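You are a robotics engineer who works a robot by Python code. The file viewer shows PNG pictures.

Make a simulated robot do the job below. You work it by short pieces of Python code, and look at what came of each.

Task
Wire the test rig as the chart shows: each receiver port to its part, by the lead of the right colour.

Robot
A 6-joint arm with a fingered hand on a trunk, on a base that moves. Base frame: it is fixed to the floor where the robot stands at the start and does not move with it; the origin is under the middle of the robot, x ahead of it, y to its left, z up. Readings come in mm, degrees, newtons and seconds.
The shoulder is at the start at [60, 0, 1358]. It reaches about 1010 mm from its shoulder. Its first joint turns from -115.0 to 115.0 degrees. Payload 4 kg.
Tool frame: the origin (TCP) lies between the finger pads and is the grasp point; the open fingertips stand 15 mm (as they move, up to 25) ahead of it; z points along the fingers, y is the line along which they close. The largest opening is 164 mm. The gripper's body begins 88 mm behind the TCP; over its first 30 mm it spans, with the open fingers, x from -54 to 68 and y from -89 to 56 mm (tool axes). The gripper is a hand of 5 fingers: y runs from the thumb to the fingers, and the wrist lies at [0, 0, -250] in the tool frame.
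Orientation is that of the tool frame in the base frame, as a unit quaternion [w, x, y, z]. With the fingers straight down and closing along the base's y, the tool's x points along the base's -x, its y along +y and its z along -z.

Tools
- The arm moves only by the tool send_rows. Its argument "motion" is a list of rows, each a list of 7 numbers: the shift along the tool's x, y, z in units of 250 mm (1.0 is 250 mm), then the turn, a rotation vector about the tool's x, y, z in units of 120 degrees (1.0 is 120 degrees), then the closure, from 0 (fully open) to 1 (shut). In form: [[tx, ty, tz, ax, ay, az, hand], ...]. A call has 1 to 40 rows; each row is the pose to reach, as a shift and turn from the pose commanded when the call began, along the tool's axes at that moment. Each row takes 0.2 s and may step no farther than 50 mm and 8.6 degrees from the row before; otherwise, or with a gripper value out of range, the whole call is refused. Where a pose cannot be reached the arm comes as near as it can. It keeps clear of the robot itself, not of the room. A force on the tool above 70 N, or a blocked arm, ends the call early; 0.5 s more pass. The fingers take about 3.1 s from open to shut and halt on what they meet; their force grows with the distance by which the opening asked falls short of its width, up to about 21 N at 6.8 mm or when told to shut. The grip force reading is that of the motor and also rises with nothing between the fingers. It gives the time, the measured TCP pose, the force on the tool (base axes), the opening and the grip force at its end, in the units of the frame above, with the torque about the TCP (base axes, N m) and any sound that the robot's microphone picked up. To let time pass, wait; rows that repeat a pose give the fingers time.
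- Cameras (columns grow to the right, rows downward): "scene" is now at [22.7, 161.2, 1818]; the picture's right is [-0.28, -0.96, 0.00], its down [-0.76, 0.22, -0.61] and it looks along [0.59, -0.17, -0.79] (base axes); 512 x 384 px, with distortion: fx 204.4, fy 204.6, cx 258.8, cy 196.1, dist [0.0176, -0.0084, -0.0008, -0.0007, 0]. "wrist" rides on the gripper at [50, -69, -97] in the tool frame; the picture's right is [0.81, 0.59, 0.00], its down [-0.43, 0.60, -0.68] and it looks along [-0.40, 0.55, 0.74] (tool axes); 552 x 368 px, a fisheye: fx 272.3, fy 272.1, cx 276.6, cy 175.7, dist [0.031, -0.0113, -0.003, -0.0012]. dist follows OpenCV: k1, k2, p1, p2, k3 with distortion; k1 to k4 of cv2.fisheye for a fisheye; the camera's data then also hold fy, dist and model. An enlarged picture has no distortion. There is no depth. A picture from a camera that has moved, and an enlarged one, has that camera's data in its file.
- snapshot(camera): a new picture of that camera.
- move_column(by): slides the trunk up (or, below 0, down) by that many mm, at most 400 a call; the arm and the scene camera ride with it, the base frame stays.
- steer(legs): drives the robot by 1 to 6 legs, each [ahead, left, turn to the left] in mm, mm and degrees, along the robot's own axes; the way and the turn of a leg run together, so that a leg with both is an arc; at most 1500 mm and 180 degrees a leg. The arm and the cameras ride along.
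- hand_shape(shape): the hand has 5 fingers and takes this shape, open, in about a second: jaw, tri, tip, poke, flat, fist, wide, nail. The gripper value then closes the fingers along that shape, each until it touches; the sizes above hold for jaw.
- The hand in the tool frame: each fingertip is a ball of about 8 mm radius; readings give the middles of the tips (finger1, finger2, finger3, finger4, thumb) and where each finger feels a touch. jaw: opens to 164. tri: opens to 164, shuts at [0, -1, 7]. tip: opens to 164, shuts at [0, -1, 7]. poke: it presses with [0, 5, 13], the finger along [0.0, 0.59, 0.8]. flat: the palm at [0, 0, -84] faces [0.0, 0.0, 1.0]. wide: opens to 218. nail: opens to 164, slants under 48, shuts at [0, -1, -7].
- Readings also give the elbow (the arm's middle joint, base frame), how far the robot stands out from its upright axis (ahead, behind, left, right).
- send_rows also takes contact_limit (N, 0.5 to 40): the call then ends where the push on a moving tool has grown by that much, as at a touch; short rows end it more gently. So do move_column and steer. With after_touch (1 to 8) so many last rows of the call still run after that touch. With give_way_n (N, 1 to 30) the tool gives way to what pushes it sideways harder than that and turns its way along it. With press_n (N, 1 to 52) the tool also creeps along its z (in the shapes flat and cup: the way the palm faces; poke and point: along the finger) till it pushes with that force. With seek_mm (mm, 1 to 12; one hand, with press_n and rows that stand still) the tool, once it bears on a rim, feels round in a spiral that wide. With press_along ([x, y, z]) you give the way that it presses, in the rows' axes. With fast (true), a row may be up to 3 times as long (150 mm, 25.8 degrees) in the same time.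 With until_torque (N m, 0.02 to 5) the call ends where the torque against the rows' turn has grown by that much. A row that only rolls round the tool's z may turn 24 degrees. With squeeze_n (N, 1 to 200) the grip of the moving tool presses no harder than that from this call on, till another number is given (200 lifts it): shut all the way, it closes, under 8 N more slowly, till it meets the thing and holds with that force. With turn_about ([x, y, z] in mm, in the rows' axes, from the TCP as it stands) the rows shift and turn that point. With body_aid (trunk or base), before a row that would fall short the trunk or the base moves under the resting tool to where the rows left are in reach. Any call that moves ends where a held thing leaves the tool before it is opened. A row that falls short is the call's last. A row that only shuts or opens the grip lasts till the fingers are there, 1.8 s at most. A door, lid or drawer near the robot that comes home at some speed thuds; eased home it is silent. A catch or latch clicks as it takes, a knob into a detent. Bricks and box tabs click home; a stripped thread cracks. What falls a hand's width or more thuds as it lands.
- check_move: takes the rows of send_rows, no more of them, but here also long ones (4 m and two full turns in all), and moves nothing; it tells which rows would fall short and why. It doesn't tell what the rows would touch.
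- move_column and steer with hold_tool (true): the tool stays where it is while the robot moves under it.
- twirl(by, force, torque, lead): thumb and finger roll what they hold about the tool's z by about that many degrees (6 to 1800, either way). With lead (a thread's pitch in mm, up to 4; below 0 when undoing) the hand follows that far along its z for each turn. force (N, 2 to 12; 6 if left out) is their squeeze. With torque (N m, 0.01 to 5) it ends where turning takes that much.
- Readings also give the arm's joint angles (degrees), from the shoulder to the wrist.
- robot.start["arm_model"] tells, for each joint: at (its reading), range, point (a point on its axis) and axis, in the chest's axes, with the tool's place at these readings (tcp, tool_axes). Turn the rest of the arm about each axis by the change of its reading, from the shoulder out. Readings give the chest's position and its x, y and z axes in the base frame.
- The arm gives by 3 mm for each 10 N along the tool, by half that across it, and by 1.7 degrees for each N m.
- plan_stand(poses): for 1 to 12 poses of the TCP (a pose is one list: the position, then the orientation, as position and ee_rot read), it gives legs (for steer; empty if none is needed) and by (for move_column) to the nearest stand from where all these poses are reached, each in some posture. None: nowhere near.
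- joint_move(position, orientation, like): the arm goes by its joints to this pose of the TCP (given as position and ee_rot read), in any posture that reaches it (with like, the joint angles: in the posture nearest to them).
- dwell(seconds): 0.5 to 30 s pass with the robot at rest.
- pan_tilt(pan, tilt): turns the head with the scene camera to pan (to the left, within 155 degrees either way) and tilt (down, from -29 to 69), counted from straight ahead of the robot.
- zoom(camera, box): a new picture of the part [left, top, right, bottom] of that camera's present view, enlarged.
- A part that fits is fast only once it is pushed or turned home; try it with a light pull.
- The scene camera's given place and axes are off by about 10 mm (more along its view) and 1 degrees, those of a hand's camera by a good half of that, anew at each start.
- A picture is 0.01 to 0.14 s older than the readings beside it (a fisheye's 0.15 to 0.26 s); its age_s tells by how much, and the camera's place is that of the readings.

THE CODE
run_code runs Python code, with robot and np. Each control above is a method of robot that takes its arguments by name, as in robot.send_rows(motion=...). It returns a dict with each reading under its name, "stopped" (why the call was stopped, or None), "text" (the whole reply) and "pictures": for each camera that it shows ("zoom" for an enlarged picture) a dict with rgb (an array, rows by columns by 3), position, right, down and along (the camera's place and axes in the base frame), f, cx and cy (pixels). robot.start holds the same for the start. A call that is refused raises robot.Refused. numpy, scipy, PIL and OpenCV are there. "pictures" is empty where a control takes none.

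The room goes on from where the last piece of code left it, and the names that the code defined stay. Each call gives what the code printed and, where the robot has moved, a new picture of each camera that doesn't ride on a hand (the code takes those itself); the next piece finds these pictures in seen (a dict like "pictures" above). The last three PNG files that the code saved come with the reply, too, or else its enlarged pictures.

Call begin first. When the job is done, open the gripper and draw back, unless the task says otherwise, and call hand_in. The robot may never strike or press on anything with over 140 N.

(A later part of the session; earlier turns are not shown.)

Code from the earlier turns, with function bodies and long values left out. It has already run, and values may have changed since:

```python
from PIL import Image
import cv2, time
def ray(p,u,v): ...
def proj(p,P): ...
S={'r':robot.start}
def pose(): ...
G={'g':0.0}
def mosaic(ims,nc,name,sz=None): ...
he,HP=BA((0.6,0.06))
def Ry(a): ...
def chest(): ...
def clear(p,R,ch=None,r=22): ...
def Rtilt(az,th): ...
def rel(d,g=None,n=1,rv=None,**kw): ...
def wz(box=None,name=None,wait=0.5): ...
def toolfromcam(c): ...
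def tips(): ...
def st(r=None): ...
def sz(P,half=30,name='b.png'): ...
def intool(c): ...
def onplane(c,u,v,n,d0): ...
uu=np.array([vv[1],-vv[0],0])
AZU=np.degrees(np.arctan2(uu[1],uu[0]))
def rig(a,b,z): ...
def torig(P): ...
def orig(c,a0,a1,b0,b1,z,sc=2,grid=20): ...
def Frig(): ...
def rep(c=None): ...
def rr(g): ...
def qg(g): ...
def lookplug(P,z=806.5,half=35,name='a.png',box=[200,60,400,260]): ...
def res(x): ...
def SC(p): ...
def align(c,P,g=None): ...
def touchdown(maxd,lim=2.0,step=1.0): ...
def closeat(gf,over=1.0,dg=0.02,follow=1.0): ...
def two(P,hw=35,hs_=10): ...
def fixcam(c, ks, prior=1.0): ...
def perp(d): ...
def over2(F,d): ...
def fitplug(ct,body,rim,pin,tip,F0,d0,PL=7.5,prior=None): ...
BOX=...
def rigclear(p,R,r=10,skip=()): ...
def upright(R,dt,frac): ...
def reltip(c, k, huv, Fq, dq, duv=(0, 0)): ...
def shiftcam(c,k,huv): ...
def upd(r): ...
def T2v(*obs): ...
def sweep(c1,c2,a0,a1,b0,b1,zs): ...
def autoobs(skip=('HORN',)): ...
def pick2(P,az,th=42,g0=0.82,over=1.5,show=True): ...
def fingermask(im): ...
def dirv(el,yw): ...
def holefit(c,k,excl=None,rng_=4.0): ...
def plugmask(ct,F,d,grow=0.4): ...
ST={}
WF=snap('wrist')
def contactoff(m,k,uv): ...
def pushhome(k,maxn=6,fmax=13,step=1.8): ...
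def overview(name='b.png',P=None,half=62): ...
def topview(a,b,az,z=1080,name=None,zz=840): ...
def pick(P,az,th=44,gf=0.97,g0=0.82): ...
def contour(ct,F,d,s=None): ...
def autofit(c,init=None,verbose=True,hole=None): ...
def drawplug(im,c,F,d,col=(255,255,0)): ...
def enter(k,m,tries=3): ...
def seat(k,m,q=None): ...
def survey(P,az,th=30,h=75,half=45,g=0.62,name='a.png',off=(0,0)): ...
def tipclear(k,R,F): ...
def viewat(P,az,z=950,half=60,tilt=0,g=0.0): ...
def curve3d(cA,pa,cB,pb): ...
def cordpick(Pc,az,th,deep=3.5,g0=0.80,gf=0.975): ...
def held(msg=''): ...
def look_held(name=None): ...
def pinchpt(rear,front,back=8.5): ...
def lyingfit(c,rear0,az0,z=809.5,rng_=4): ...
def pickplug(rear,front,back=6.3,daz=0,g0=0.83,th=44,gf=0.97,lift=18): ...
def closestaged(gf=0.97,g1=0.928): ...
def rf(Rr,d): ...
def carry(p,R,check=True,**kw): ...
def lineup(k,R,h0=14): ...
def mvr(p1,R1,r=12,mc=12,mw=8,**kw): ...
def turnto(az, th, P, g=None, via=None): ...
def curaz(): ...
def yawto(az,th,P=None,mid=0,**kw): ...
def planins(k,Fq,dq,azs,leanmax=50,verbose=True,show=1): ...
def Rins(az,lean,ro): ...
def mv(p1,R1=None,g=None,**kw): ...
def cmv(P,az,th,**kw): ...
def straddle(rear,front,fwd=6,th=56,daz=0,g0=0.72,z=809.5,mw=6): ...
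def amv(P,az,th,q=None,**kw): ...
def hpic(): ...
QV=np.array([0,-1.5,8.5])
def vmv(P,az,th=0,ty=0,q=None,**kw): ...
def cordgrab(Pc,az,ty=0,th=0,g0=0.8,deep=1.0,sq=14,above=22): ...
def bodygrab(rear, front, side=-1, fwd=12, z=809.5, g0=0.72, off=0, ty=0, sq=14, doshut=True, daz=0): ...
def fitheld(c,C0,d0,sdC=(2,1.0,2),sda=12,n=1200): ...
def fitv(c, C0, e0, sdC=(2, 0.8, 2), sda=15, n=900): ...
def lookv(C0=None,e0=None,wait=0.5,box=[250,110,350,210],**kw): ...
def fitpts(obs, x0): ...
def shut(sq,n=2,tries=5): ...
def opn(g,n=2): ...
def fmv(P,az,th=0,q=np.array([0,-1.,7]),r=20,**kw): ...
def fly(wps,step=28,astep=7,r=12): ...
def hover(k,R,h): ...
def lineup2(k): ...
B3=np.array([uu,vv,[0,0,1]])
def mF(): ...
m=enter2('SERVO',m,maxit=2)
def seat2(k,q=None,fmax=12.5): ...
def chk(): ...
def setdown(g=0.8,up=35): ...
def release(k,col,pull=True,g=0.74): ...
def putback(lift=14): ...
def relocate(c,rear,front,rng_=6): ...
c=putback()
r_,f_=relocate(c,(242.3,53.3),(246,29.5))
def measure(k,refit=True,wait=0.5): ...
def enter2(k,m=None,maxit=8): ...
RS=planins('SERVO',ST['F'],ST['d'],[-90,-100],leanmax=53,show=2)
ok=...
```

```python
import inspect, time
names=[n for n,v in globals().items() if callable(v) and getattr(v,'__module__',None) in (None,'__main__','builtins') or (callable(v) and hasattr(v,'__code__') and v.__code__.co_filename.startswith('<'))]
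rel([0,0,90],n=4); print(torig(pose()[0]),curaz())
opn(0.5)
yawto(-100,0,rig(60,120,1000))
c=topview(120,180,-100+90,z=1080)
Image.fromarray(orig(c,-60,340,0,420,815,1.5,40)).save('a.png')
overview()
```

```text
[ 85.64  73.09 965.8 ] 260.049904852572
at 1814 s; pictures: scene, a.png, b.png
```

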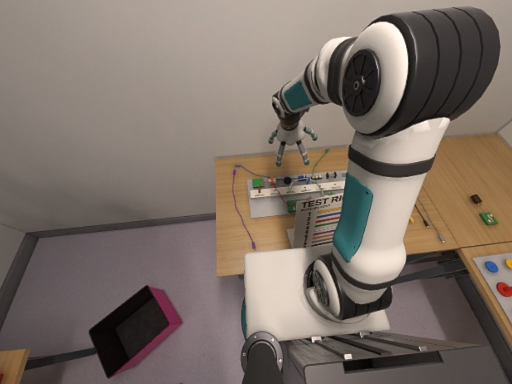

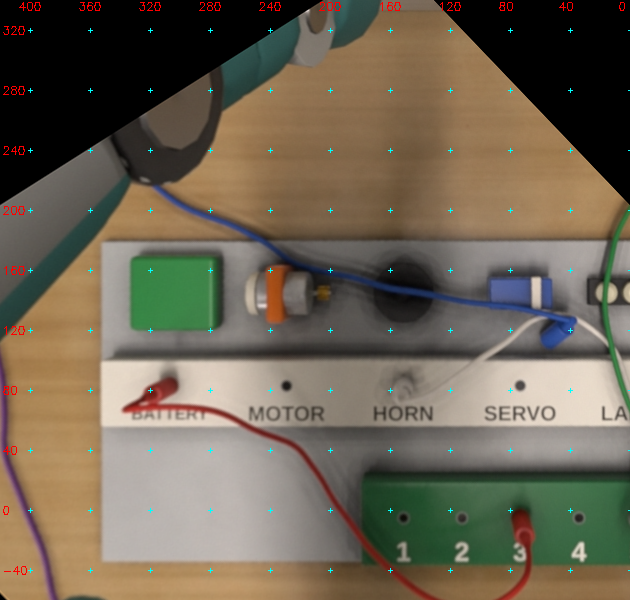

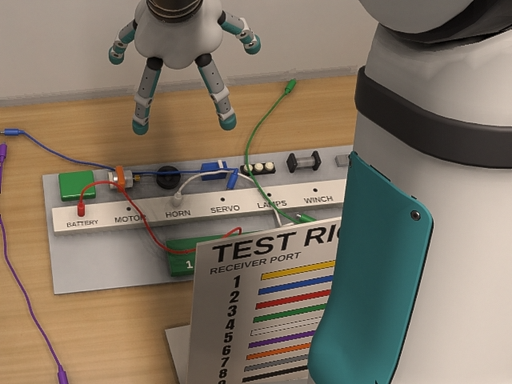

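```python
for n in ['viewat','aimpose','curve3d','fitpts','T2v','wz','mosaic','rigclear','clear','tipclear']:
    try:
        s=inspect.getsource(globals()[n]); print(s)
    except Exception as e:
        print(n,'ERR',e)
c1=wz([215,70,335,190]); Image.fromarray(c1['rgb']).save('a.png')
print(proj(intool(WF) if False else c,rig(120,50,830)))
```

```text
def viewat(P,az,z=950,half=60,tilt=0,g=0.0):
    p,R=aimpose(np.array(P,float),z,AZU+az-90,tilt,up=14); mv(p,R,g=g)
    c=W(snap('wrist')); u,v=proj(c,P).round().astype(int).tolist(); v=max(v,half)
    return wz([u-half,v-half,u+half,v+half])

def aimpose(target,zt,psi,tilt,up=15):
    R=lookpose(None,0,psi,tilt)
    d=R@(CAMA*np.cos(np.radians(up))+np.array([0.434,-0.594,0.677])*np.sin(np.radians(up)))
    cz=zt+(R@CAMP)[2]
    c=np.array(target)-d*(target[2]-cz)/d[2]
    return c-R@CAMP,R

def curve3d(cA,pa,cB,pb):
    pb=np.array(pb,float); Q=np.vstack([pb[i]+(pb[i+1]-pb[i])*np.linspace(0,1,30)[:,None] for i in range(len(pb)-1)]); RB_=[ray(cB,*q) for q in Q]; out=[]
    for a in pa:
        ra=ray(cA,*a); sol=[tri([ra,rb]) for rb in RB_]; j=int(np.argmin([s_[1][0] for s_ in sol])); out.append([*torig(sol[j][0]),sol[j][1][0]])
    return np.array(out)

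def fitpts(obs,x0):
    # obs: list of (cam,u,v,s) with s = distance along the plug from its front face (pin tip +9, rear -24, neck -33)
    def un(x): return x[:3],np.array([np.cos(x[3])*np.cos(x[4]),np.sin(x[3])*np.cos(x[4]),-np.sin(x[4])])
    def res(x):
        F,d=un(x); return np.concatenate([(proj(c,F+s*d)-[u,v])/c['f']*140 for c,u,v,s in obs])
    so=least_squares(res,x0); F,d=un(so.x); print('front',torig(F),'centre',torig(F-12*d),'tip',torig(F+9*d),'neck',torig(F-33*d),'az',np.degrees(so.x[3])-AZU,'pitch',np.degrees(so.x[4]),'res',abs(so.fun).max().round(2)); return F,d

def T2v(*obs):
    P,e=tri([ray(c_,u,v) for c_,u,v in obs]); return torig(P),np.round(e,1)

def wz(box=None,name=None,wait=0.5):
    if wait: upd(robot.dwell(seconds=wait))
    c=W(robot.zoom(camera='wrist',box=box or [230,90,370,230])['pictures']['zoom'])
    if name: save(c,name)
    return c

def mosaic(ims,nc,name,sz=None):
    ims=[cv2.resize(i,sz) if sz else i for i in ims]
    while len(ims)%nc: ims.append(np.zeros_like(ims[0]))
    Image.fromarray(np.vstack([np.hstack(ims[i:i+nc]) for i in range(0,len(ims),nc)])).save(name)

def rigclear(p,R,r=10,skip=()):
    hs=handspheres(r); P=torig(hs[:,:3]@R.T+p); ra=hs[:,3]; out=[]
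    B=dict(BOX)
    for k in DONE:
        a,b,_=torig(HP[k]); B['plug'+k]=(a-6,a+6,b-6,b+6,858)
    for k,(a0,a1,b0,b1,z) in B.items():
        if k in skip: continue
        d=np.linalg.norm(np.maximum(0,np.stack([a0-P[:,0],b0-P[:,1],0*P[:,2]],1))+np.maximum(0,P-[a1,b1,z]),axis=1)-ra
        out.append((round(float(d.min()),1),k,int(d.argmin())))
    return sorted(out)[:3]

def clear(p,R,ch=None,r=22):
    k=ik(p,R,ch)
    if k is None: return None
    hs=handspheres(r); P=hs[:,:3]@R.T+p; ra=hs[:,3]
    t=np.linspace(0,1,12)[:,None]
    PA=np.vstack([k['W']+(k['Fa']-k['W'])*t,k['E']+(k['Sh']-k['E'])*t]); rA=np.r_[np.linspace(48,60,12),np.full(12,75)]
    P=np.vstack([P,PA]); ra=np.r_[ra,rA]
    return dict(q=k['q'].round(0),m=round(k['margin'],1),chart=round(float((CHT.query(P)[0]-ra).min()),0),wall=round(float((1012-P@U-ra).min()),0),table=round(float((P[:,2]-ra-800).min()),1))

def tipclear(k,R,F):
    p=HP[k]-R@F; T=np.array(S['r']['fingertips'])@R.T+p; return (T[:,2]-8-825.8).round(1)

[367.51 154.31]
at 1814 s; pictures: scene, a.png
```

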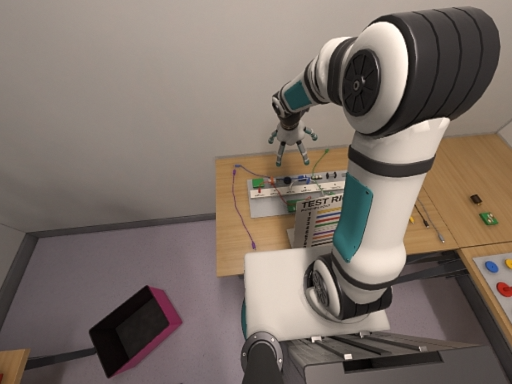

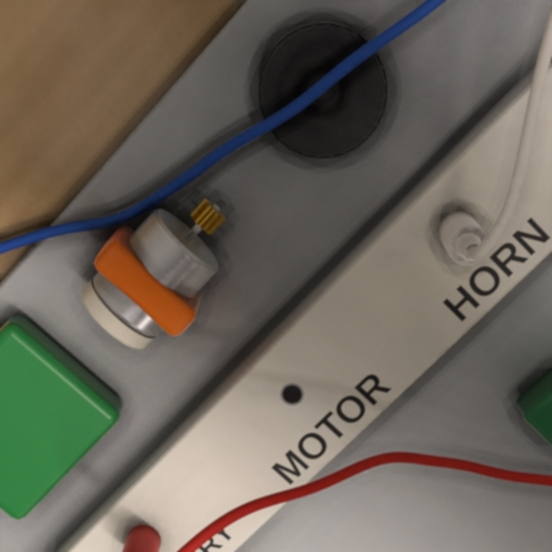

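```python
Pb=rig(120,50,825)
cA=viewat(Pb,-30,z=960,half=45,tilt=0)
cB=viewat(Pb,-100,z=960,half=45,tilt=20)
mosaic([cA['rgb'],cB['rgb']],2,'a.png'); print(torig(cA['position']),torig(cB['position']))
```

```text
[ 178.79  -65.51 1056.61] [  95.92   15.39 1082.3 ]
at 1820 s; pictures: scene, a.png
```

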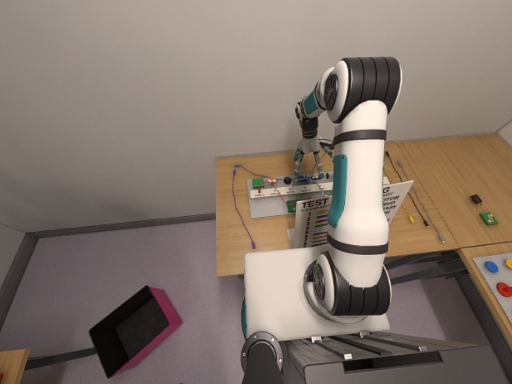

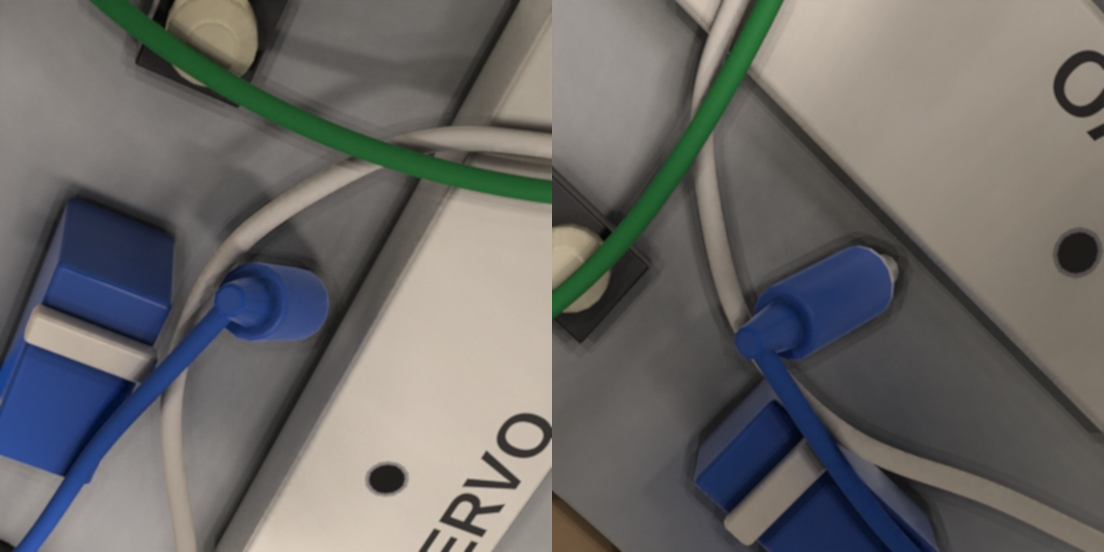

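```python
print(T2v((cA,229,298),(cB,199,342)))
obs=[(cA,229,298,-33),(cB,199,342,-33),(cA,251,302,-24),(cB,229,326,-24),(cB,341,266,9),(cA,297,303,0),(cB,315,278,0)]
F,d=fitpts(obs,np.r_[rig(112,55,815),np.radians(AZU+130),np.radians(50)])
mosaic([drawplug(cA['rgb'].copy(),cA,F,d),drawplug(cB['rgb'].copy(),cB,F,d)],2,'a.png')
print(BOX); print(QV)
```

```text
(array([129.95,  45.99, 841.15]), array([0.3, 0.3]))
front [112.74  56.05 815.15] centre [119.    52.35 824.7 ] tip [108.05  58.82 807.99] neck [129.96  45.89 841.41] az 149.46532193309838 pitch 52.71936923914829 res 0.35
{'rail': (58, 102, -340, 340, 826), 'recv': (-32, 23, -178, 178, 826), 'plate': (-36, 182, -352, 352, 805), 'battery': (122, 170, 274, 334, 827), 'motor': (125, 167, 192, 260, 848), 'horn': (124, 166, 130, 173, 820), 'servo': (133, 158, 54, 97, 839), 'lamps': (135, 156, -28, 28, 828), 'winch': (128, 163, -102, -50, 838), 'switch': (135, 156, -170, -133, 828), 'beacon': (132, 160, -242, -214, 836), 'fan': (124, 168, -326, -282, 820)}
[ 0.  -1.5  8.5]
at 1820 s; pictures: a.png
```

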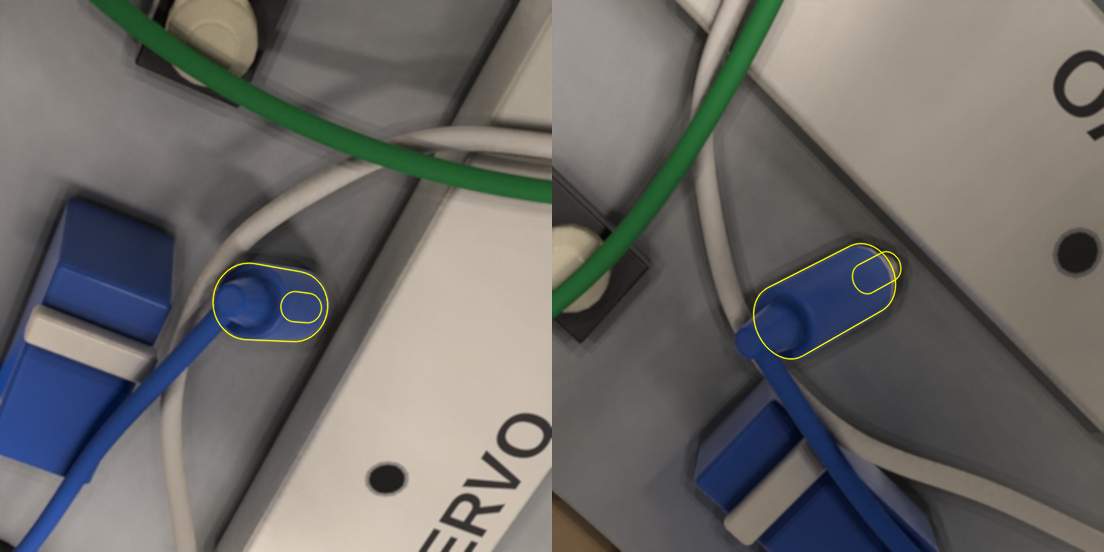

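```python
Fb,db=F.copy(),d.copy()
print('servo top front-right corner',T2v((cA,168,306),(cB,226,401)))
print('servo top back-right corner',T2v((cA,47,268),(cB,150,478)))
print('servo bar front end',T2v((cA,148,362),(cB,256,446)))
wb=[(170,0),(160,60),(152,130),(155,200),(168,270),(190,330),(230,385),(270,418),(330,455),(420,485),(540,540)]
print(curve3d(cA,[(330,176),(280,205),(232,246),(200,285),(180,335),(173,400),(175,460),(182,540)],cB,wb).round(1))
print(curve3d(cA,[(215,320),(170,365),(120,425),(70,490),(25,545)],cB,[(199,342),(235,390),(275,450),(315,510),(350,550)]).round(1))
upd(robot.hand_shape(shape='tip')); G['g']=0.0
TIPS={}
for g in (0.6,0.7,0.8,0.9):
    opn(g); TIPS[g]=np.array(S['r']['fingertips']); print(g,S['r']['finger_gap'],S['r']['fingertips'])
```

```text
servo top front-right corner (array([135.71,  57.57, 829.07]), array([0.2, 0.2]))
servo top back-right corner (array([155.25,  58.45, 828.4 ]), array([1.2, 1.2]))
servo bar front end (array([136.33,  64.85, 836.2 ]), array([0.5, 0.5]))
[[120.7  27.4 826.6   0. ]
 [126.   34.7 827.3   0.1]
 [130.4  43.1 829.4   0.1]
 [132.5  51.2 830.    0. ]
 [132.6  59.1 833.5   0. ]
 [130.4  67.  840.3   0. ]
 [127.5  72.4 848.7   0. ]
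 [120.9  85.4 851.2   0.1]]
[[130.5  49.5 842.5   0. ]
 [133.2  61.6 839.6   0. ]
 [136.4  75.7 839.5   0. ]
 [138.8  88.3 842.2   1.7]
 [140.6  86.9 857.3   6.8]]
0.6 65.9 [[112.6, -36.3, -11.0], [24.4, 32.8, 7.0], [-24.2, 32.5, 5.6], [-111.8, -37.6, -10.7], [0.2, -41.0, 6.3]]
0.7 49.2 [[111.0, -35.1, -8.7], [19.1, 26.9, 5.8], [-18.2, 25.8, 5.4], [-109.1, -35.9, -7.1], [0.3, -31.5, 6.1]]
0.8 32.5 [[110.1, -36.4, -7.3], [14.4, 21.3, 6.0], [-14.4, 20.0, 6.8], [-109.1, -35.9, -7.1], [-0.6, -24.2, 5.8]]
0.9 16.1 [[109.4, -34.3, -8.5], [9.1, 11.6, 6.7], [-9.7, 11.7, 6.1], [-110.1, -34.2, -7.8], [0.3, -15.3, 5.4]]
at 1828 s; pictures: scene
```

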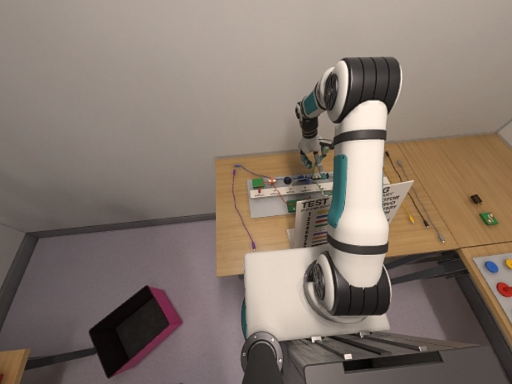

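```python
from scipy.spatial import cKDTree
def dens(P,n=8):
    P=np.array(P,float); return np.vstack([P[i]+(P[i+1]-P[i])*np.linspace(0,1,n)[:,None] for i in range(len(P)-1)])
WH=dens([[95,5,829],[108,16,828],[120.7,27.4,826.6],[126,34.7,827.3],[130.4,43.1,829.4],[132.5,51.2,830],[132.6,59.1,833.5],[130.4,67,840.3],[127.5,72.4,846],[120.9,85.4,851.2],[105,115,862]])
BL=dens([[130,46,841.4],[130.5,49.5,842.5],[133.2,61.6,839.6],[136.4,75.7,839.5],[139,95,838]])
GR=dens([[200,0,815],[146,25,835],[110,12,836],[80,-8,832]])
def boxd(P,b):
    a0,a1,b0,b1,z=b; return np.linalg.norm(np.maximum(0,np.stack([a0-P[:,0],b0-P[:,1],0*P[:,2]],1))+np.maximum(0,P-[a1,b1,z]),axis=1)
B2_=dict(BOX); B2_['servo']=(135.5,156,57.5,97,829); B2_['bar']=(134,158,61.5,68,838)
def fing(r):
    L=[]
    for e in ([0.59,0.81],[-0.59,0.81],[0,-1]):
        for rr_,zz,ra in [(r,6.5,8),(r+5,-4,8),(r+10,-15,9),(r+20,-28,9),(r+31,-42,11)]: L.append([e[0]*rr_,e[1]*rr_,zz,ra])
    for s in (1,-1):
        for x,y,z,ra in [(110,-35,-8,8),(110,-35,4,8),(95,-30,-30,9),(75,-25,-52,11)]: L.append([s*x,y,z,ra])
    return np.array(L)
Ft=torig(Fb); dt=B3@db; out=[]
rng=np.random.default_rng(0)
for it in range(30000):
    s=rng.uniform(-23,-14); az=rng.uniform(-180,180); th=rng.uniform(-45,45); ty=rng.uniform(-12,12)
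    R=B3@Rtilt(AZU+az,th)@Ry(ty); dd=R.T@dt
    if dd[2]<np.cos(np.radians(42)): continue
    C=Ft+s*dt; p=C-R@[0,-0.5,6.5]; cs=[]
    for r in (19,14.5):
        h=fing(r); P=h[:,:3]@R.T+p; ra=h[:,3]
        hard=min((boxd(P,b)-ra).min() for b in B2_.values()); wh=(cKDTree(WH).query(P)[0]-ra-2.25).min(); bl=(cKDTree(BL).query(P)[0]-ra-2.25).min()
        cs.append((hard,wh,bl))
    cs=np.min(cs,0); sc=min(cs[0]-1,cs[1]+2,cs[2]+2)
    out.append((sc,s,az,th,ty,np.degrees(np.arccos(dd[2])),*dd,*cs))
out.sort(key=lambda o:-o[0]); np.set_printoptions(linewidth=160,suppress=True)
print(np.round(out[:14],1))
```

```text
[[  0.  -22.6 120.6  -6.8  -4.2  41.7  -0.2  -0.6   0.7   5.6  -2.    1.2]
 [ -0.3 -16.  -21.3 -25.6   1.4  13.3  -0.1   0.2   1.    1.2  -2.3   6.7]
 [ -0.3 -22.9 -29.1   2.5   8.5  40.8  -0.1   0.6   0.8   1.   -2.3   0.6]
 [ -0.5 -21.8 119.6  -5.7  -6.6  39.7  -0.2  -0.6   0.8   5.8  -2.5   1.7]
 [ -0.6 -22.6 -28.9   2.3   7.3  40.4  -0.1   0.6   0.8   0.6  -2.6   0.6]
 [ -0.6 -22.8 105.9   0.8  -1.6  35.6  -0.4  -0.4   0.8   2.   -2.6   2.1]
 [ -0.7 -22.8 117.2  -2.5  -3.2  37.9  -0.3  -0.5   0.8   5.2  -2.7   1.7]
 [ -0.7 -22.3 -22.6   1.4   5.3  39.7  -0.2   0.6   0.8   0.3  -2.7   0.9]
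 [ -0.9 -21.5 113.2  -8.7  -6.3  41.6  -0.3  -0.6   0.7   4.5  -2.9   1.2]
 [ -0.9 -21.5 119.4  -4.2  -5.6  38.6  -0.2  -0.6   0.8   5.7  -2.9   1.9]
 [ -0.9 -22.2 114.3  -1.5  -3.6  36.6  -0.3  -0.5   0.8   4.2  -2.9   1.9]
 [ -0.9 -15.2 -27.  -25.3  11.2  17.9  -0.2   0.2   1.    0.5  -2.9   6.8]
 [ -1.  -22.7 -22.5   0.3   0.   37.6  -0.1   0.6   0.8   0.   -2.5   1. ]
 [ -1.1 -22.9 -23.2   1.2  -0.5  38.4  -0.1   0.6   0.8  -0.1  -2.2   0.8]]
at 1828 s; pictures: none, as the robot has not moved
```

```python
Pc=rig(138,100,835)
cB=viewat(Pc,-100,z=950,half=60,tilt=15)
cA=viewat(Pc,0,z=950,half=60,tilt=0)
mosaic([cA['rgb'],cB['rgb']],2,'a.png'); print(torig(cA['position']),torig(cB['position']))
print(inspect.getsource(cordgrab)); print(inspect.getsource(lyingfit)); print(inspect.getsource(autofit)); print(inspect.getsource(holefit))
```

```text
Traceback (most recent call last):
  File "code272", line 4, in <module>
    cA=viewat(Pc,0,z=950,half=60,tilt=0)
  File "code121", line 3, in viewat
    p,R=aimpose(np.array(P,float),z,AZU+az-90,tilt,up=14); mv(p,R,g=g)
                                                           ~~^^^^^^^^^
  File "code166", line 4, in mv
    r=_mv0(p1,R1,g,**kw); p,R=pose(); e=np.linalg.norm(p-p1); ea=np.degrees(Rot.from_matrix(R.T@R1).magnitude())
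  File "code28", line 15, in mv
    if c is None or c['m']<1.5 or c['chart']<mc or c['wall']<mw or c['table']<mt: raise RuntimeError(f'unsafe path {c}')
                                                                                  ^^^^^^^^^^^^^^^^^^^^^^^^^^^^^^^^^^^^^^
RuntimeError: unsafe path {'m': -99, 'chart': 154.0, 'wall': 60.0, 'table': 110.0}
at 1830 s; pictures: scene, 2193_zoom.png
```

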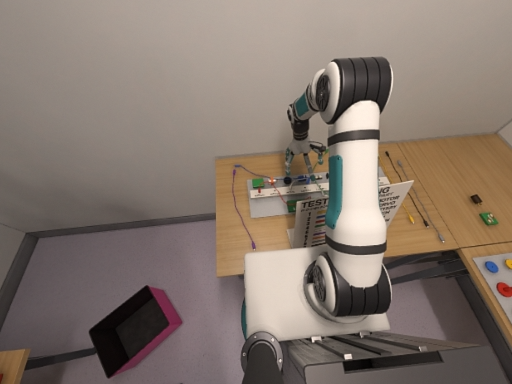

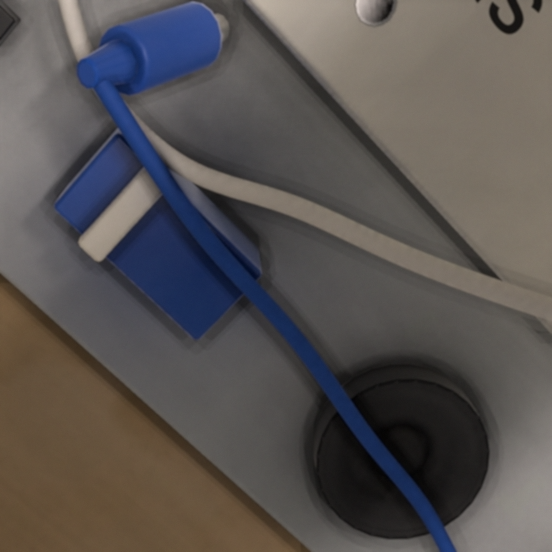

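```python
cA=viewat(Pc,-170,z=950,half=60,tilt=-5)
mosaic([cA['rgb'],cB['rgb']],2,'a.png'); print(torig(cA['position']),torig(cB['position']))
```

```text
[   8.27  155.74 1038.21] [ 102.65   52.09 1065.14]
at 1834 s; pictures: scene, a.png
```

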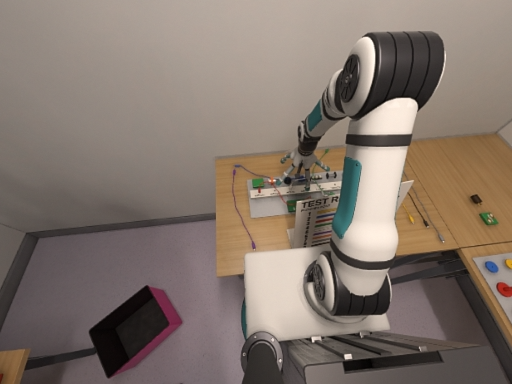

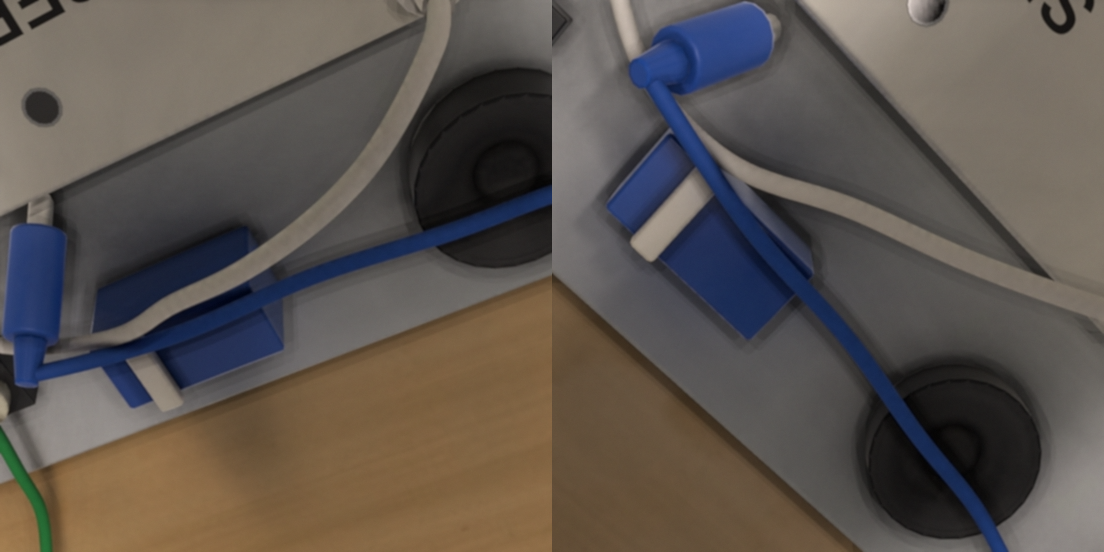

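```python
bb=[(100,85),(130,135),(165,190),(210,245),(255,290),(300,345),(340,400),(385,460),(420,505),(447,550)]
BLc=curve3d(cA,[(60,371),(120,353),(170,335),(220,316),(280,290),(330,270),(380,254),(430,238),(490,216),(545,198)],cB,bb); print(BLc.round(1))
ww=[(135,110),(165,148),(200,178),(260,197),(330,225),(400,255),(470,282),(550,308)]
WHc=curve3d(cA,[(130,330),(170,305),(230,275),(290,238),(350,182),(395,120),(425,65)],cB,ww); print(WHc.round(1))
```

```text
[[132.   52.8 841.5   0. ]
 [135.6  65.3 838.    0. ]
 [137.9  76.3 835.2   0. ]
 [139.   87.9 834.1   0. ]
 [139.9 101.6 832.    0. ]
 [141.4 112.5 829.7   0. ]
 [143.3 123.2 828.2   0. ]
 [145.1 133.7 826.7   0. ]
 [147.4 146.3 823.9   0. ]
 [149.1 157.6 822.8   0. ]]
[[130.7  70.8 839.    0. ]
 [123.4  84.8 848.    0. ]
 [113.7 102.9 862.4   0. ]
 [105.2 118.  873.1   0. ]
 [101.1 129.4 870.1   0.9]
 [101.7 137.  853.7   2.3]
 [101.9 143.3 838.7   2.8]]
at 1834 s; pictures: none, as the robot has not moved
```

```python
Pp=rig(142,116,829.3); q=np.array([0,-1.,6.5])
R=Rtilt(AZU+172,15); print(clear(Pp-R@q,R,r=20))
opn(0.86)
vmv(Pp+[0,0,70]+uu*15,172,15,0,q); vmv(Pp+[0,0,18]+uu*4,172,15,0,q)
c0=wz([220,80,380,240]); p,R_=toolfromcam(c0); print(torig(p+R_@q), torig(pose()[0]+pose()[1]@q))
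e=Pp-(p+pose()[0])/2-R_@q; r=rel(e,n=8,contact_limit=3); print(r['stopped'],mF(),torig(tips()).round(0))
c1=wz([220,80,380,240]); mosaic([c0['rgb'],c1['rgb']],2,'a.png')
```

```text
{'q': array([ 5., 62., 81.,  0., 52.,  1.]), 'm': 28.8, 'chart': 164.0, 'wall': 98.0, 'table': 16.4}
[145.96 113.4  846.47] [146.3  114.36 846.86]
Traceback (most recent call last):
  File "code275", line 7, in <module>
    e=Pp-(p+pose()[0])/2-R_@q; r=rel(e,n=8,contact_limit=3); print(r['stopped'],mF(),torig(tips()).round(0))
                                                                                ~~^^
  File "code249", line 2, in mF
    def mF(): return B3@np.array(S['r']['mean force'])
                                 ~~~~~~^^^^^^^^^^^^^^
KeyError: 'mean force'
at 1842 s; pictures: scene, 2204_zoom.png
```

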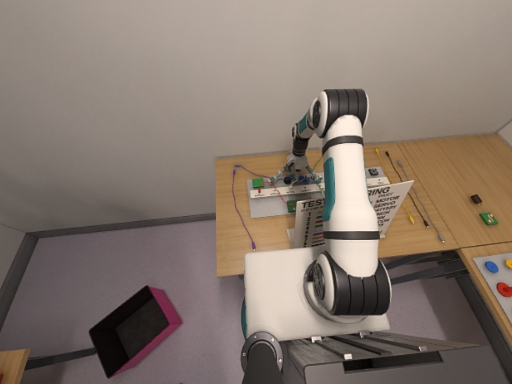

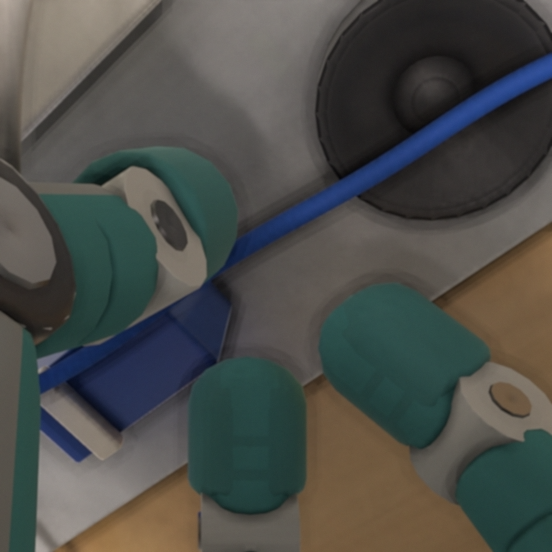

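```python
def mF():
    if 'mean force' not in S['r']: upd(robot.dwell(seconds=0.5))
    return B3@np.array(S['r']['mean force'])
print(r['stopped'],mF(),torig(tips()).round(0),S['r'].get('touch'))
c1=wz([220,80,380,240],wait=0)
shut(10); print(S['r']['fingertips']); c2=wz([220,80,380,240]); mosaic([c1['rgb'],c2['rgb']],2,'a.png')
```

```text
None [0.82 0.53 0.18] [[126. 237. 856.]
 [157. 129. 825.]
 [153. 108. 825.]
 [ 93.  13. 856.]
 [121. 123. 834.]] [None, None, [-20.2, 18.4, 2.0], None, None]
shut gap 0.0 ff 10.1 f2 [ 5.6  5.7 11.2] f3 [-4.9  4.9 10.7]
None [0.  0.  0.1]
[[111.8, -35.8, -9.7], [5.6, 5.7, 11.2], [-4.9, 4.9, 10.7], [-111.7, -37.0, -11.1], [0.4, -8.7, 10.9]]
at 1844 s; pictures: scene, a.png
```

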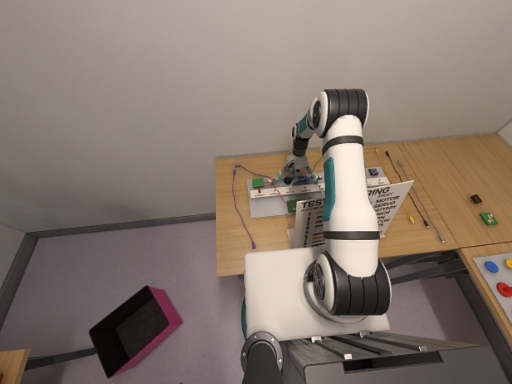

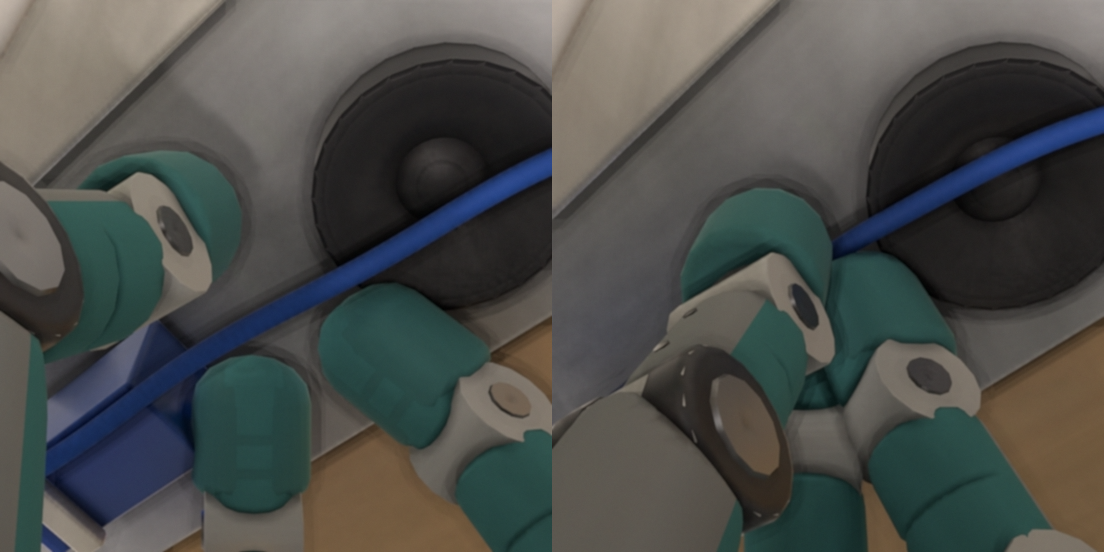

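```python
rel([0,0,6],n=2); opn(0.90); c0=wz([220,80,380,240])
r=rel(-pose()[1][:,2]*0+np.array([0,0,-13.]),n=8,contact_limit=3); print(r['stopped'],mF(),torig(tips()).round(0),S['r'].get('touch'))
c1=wz([220,80,380,240],wait=0)
shut(10); print(S['r']['fingertips']); c2=wz([220,80,380,240]); mosaic([c0['rgb'],c1['rgb'],c2['rgb']],3,'a.png')
```

```text
None [1.22 0.47 1.09] [[126. 235. 849.]
 [154. 126. 818.]
 [151. 108. 819.]
 [ 95.  11. 849.]
 [124. 121. 826.]] [None, [16.6, 9.9, 6.8], [-21.1, 16.9, -0.5], None, None]
shut gap 0.1 ff 8.1 f2 [5.5 4.6 9.1] f3 [-4.9  2.6  9.9]
None [ 0.49 -0.11  1.1 ]
[[109.9, -36.2, -8.3], [5.5, 4.6, 9.1], [-4.9, 2.6, 9.9], [-108.5, -36.2, -7.9], [-0.2, -6.2, 7.9]]
at 1852 s; pictures: scene, a.png
```

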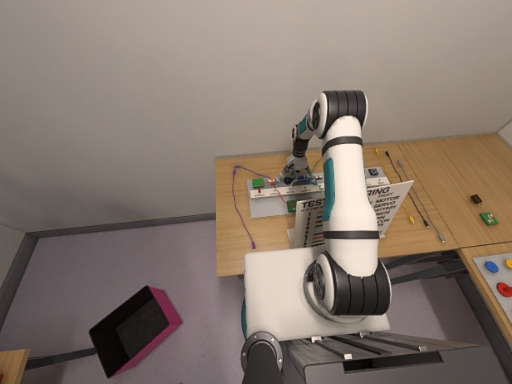

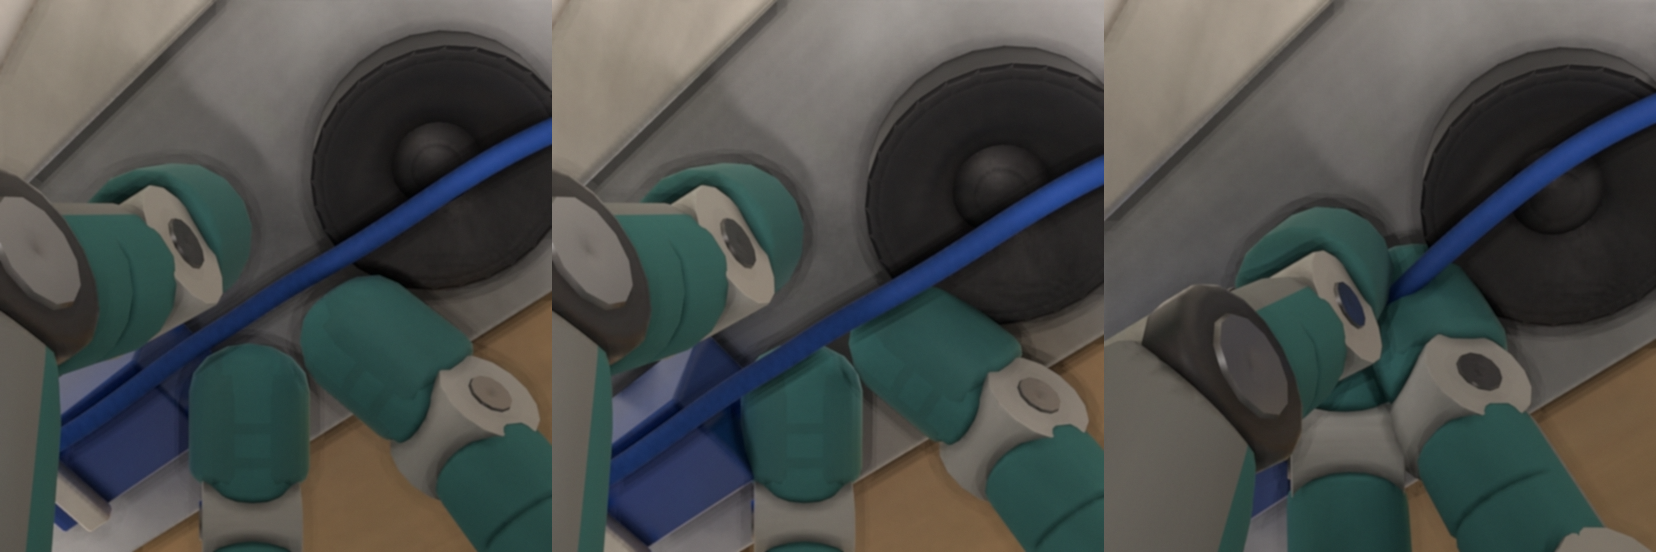

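```python
print(torig(pose()[0]))
rel([0,0,20],n=5); c0=wz([150,40,400,290],wait=0)
vmv(rig(145,110,890),172,8,0,q,step=8); c1=wz([150,40,400,290],wait=0)
vmv(rig(150,120,950),172,0,0,q,step=8); upd(robot.dwell(seconds=3)); c2=wz([150,40,400,290]); held(); print(mF())
mosaic([c0['rgb'],c1['rgb'],c2['rgb']],3,'a.png'); overview()
```

```text
[143.48 118.59 827.9 ]
 gap 0.1 ff 10.8 f2 [5.2 2.6 9. ] f3 [-5.6  0.7  9.1]
[-0.15 -0.35 -0.13]
at 1862 s; pictures: scene, a.png, b.png
```

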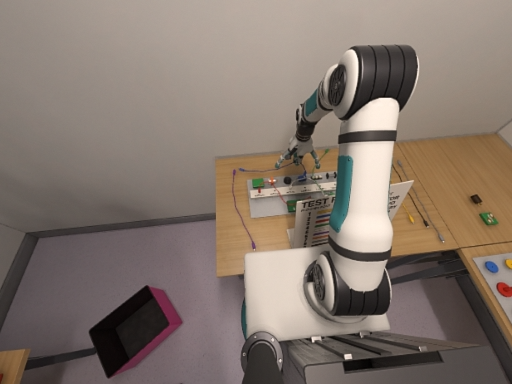

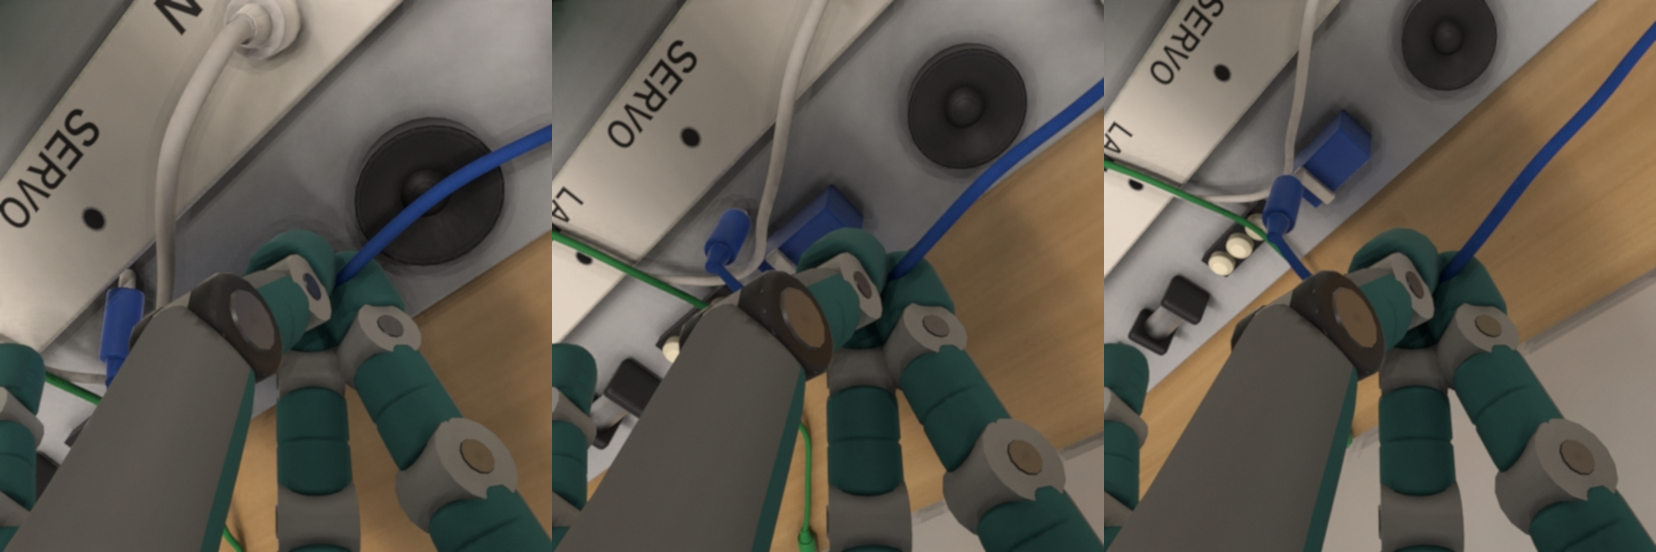

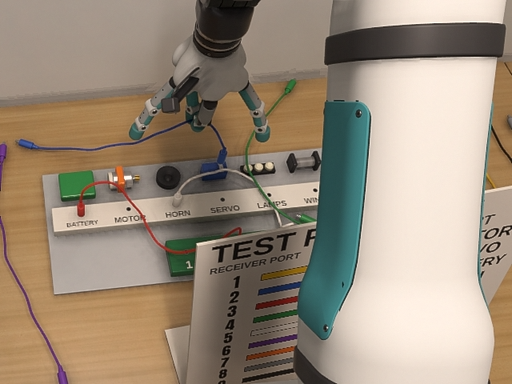

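```python
rel([0,0,15],n=4); upd(robot.dwell(seconds=3))
cw=wz([200,100,270,170]); Pg=rig(130,70,880); cs=SC(sz(Pg,14,'b.png'))
mosaic([cw['rgb'],cv2.resize(cs['rgb'],(736,552))[:,92:644]],2,'a.png'); print(cs['rgb'].shape,torig(cs['position']),torig(cw['position']))
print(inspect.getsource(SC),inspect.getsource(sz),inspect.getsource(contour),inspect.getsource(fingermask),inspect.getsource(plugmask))
```

```text
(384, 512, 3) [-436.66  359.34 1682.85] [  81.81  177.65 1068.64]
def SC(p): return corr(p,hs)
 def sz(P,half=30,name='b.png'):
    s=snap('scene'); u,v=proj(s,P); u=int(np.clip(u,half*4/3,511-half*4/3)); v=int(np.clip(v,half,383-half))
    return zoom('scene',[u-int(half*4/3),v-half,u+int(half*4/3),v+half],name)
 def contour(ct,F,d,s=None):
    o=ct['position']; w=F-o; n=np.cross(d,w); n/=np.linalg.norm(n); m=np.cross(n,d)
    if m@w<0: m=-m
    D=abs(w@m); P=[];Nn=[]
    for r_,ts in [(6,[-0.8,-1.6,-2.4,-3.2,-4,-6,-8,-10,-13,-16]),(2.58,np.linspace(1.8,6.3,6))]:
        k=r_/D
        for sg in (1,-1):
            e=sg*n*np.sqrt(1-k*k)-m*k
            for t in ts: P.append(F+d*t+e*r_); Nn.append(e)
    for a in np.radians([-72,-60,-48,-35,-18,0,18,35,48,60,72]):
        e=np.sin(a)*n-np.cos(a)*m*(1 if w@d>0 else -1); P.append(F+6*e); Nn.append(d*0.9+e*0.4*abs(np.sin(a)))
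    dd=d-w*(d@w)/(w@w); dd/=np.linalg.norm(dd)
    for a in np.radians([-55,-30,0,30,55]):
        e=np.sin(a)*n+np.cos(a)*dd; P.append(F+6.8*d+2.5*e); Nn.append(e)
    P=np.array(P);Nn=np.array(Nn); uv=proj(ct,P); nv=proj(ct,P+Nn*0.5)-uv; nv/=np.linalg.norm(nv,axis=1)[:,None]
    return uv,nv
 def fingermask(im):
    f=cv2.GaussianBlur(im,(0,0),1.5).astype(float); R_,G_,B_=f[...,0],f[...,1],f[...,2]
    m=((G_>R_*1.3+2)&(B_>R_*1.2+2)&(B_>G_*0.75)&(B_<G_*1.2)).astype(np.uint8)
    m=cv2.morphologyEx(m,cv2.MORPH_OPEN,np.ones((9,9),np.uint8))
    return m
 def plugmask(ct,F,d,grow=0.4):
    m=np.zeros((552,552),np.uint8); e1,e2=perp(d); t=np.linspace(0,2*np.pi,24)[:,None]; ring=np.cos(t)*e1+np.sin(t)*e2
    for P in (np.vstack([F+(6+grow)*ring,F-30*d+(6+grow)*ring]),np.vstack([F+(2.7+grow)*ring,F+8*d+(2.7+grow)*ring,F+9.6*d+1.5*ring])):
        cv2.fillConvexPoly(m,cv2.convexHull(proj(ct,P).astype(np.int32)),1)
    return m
at 1867 s; pictures: scene, b.png, a.png
```

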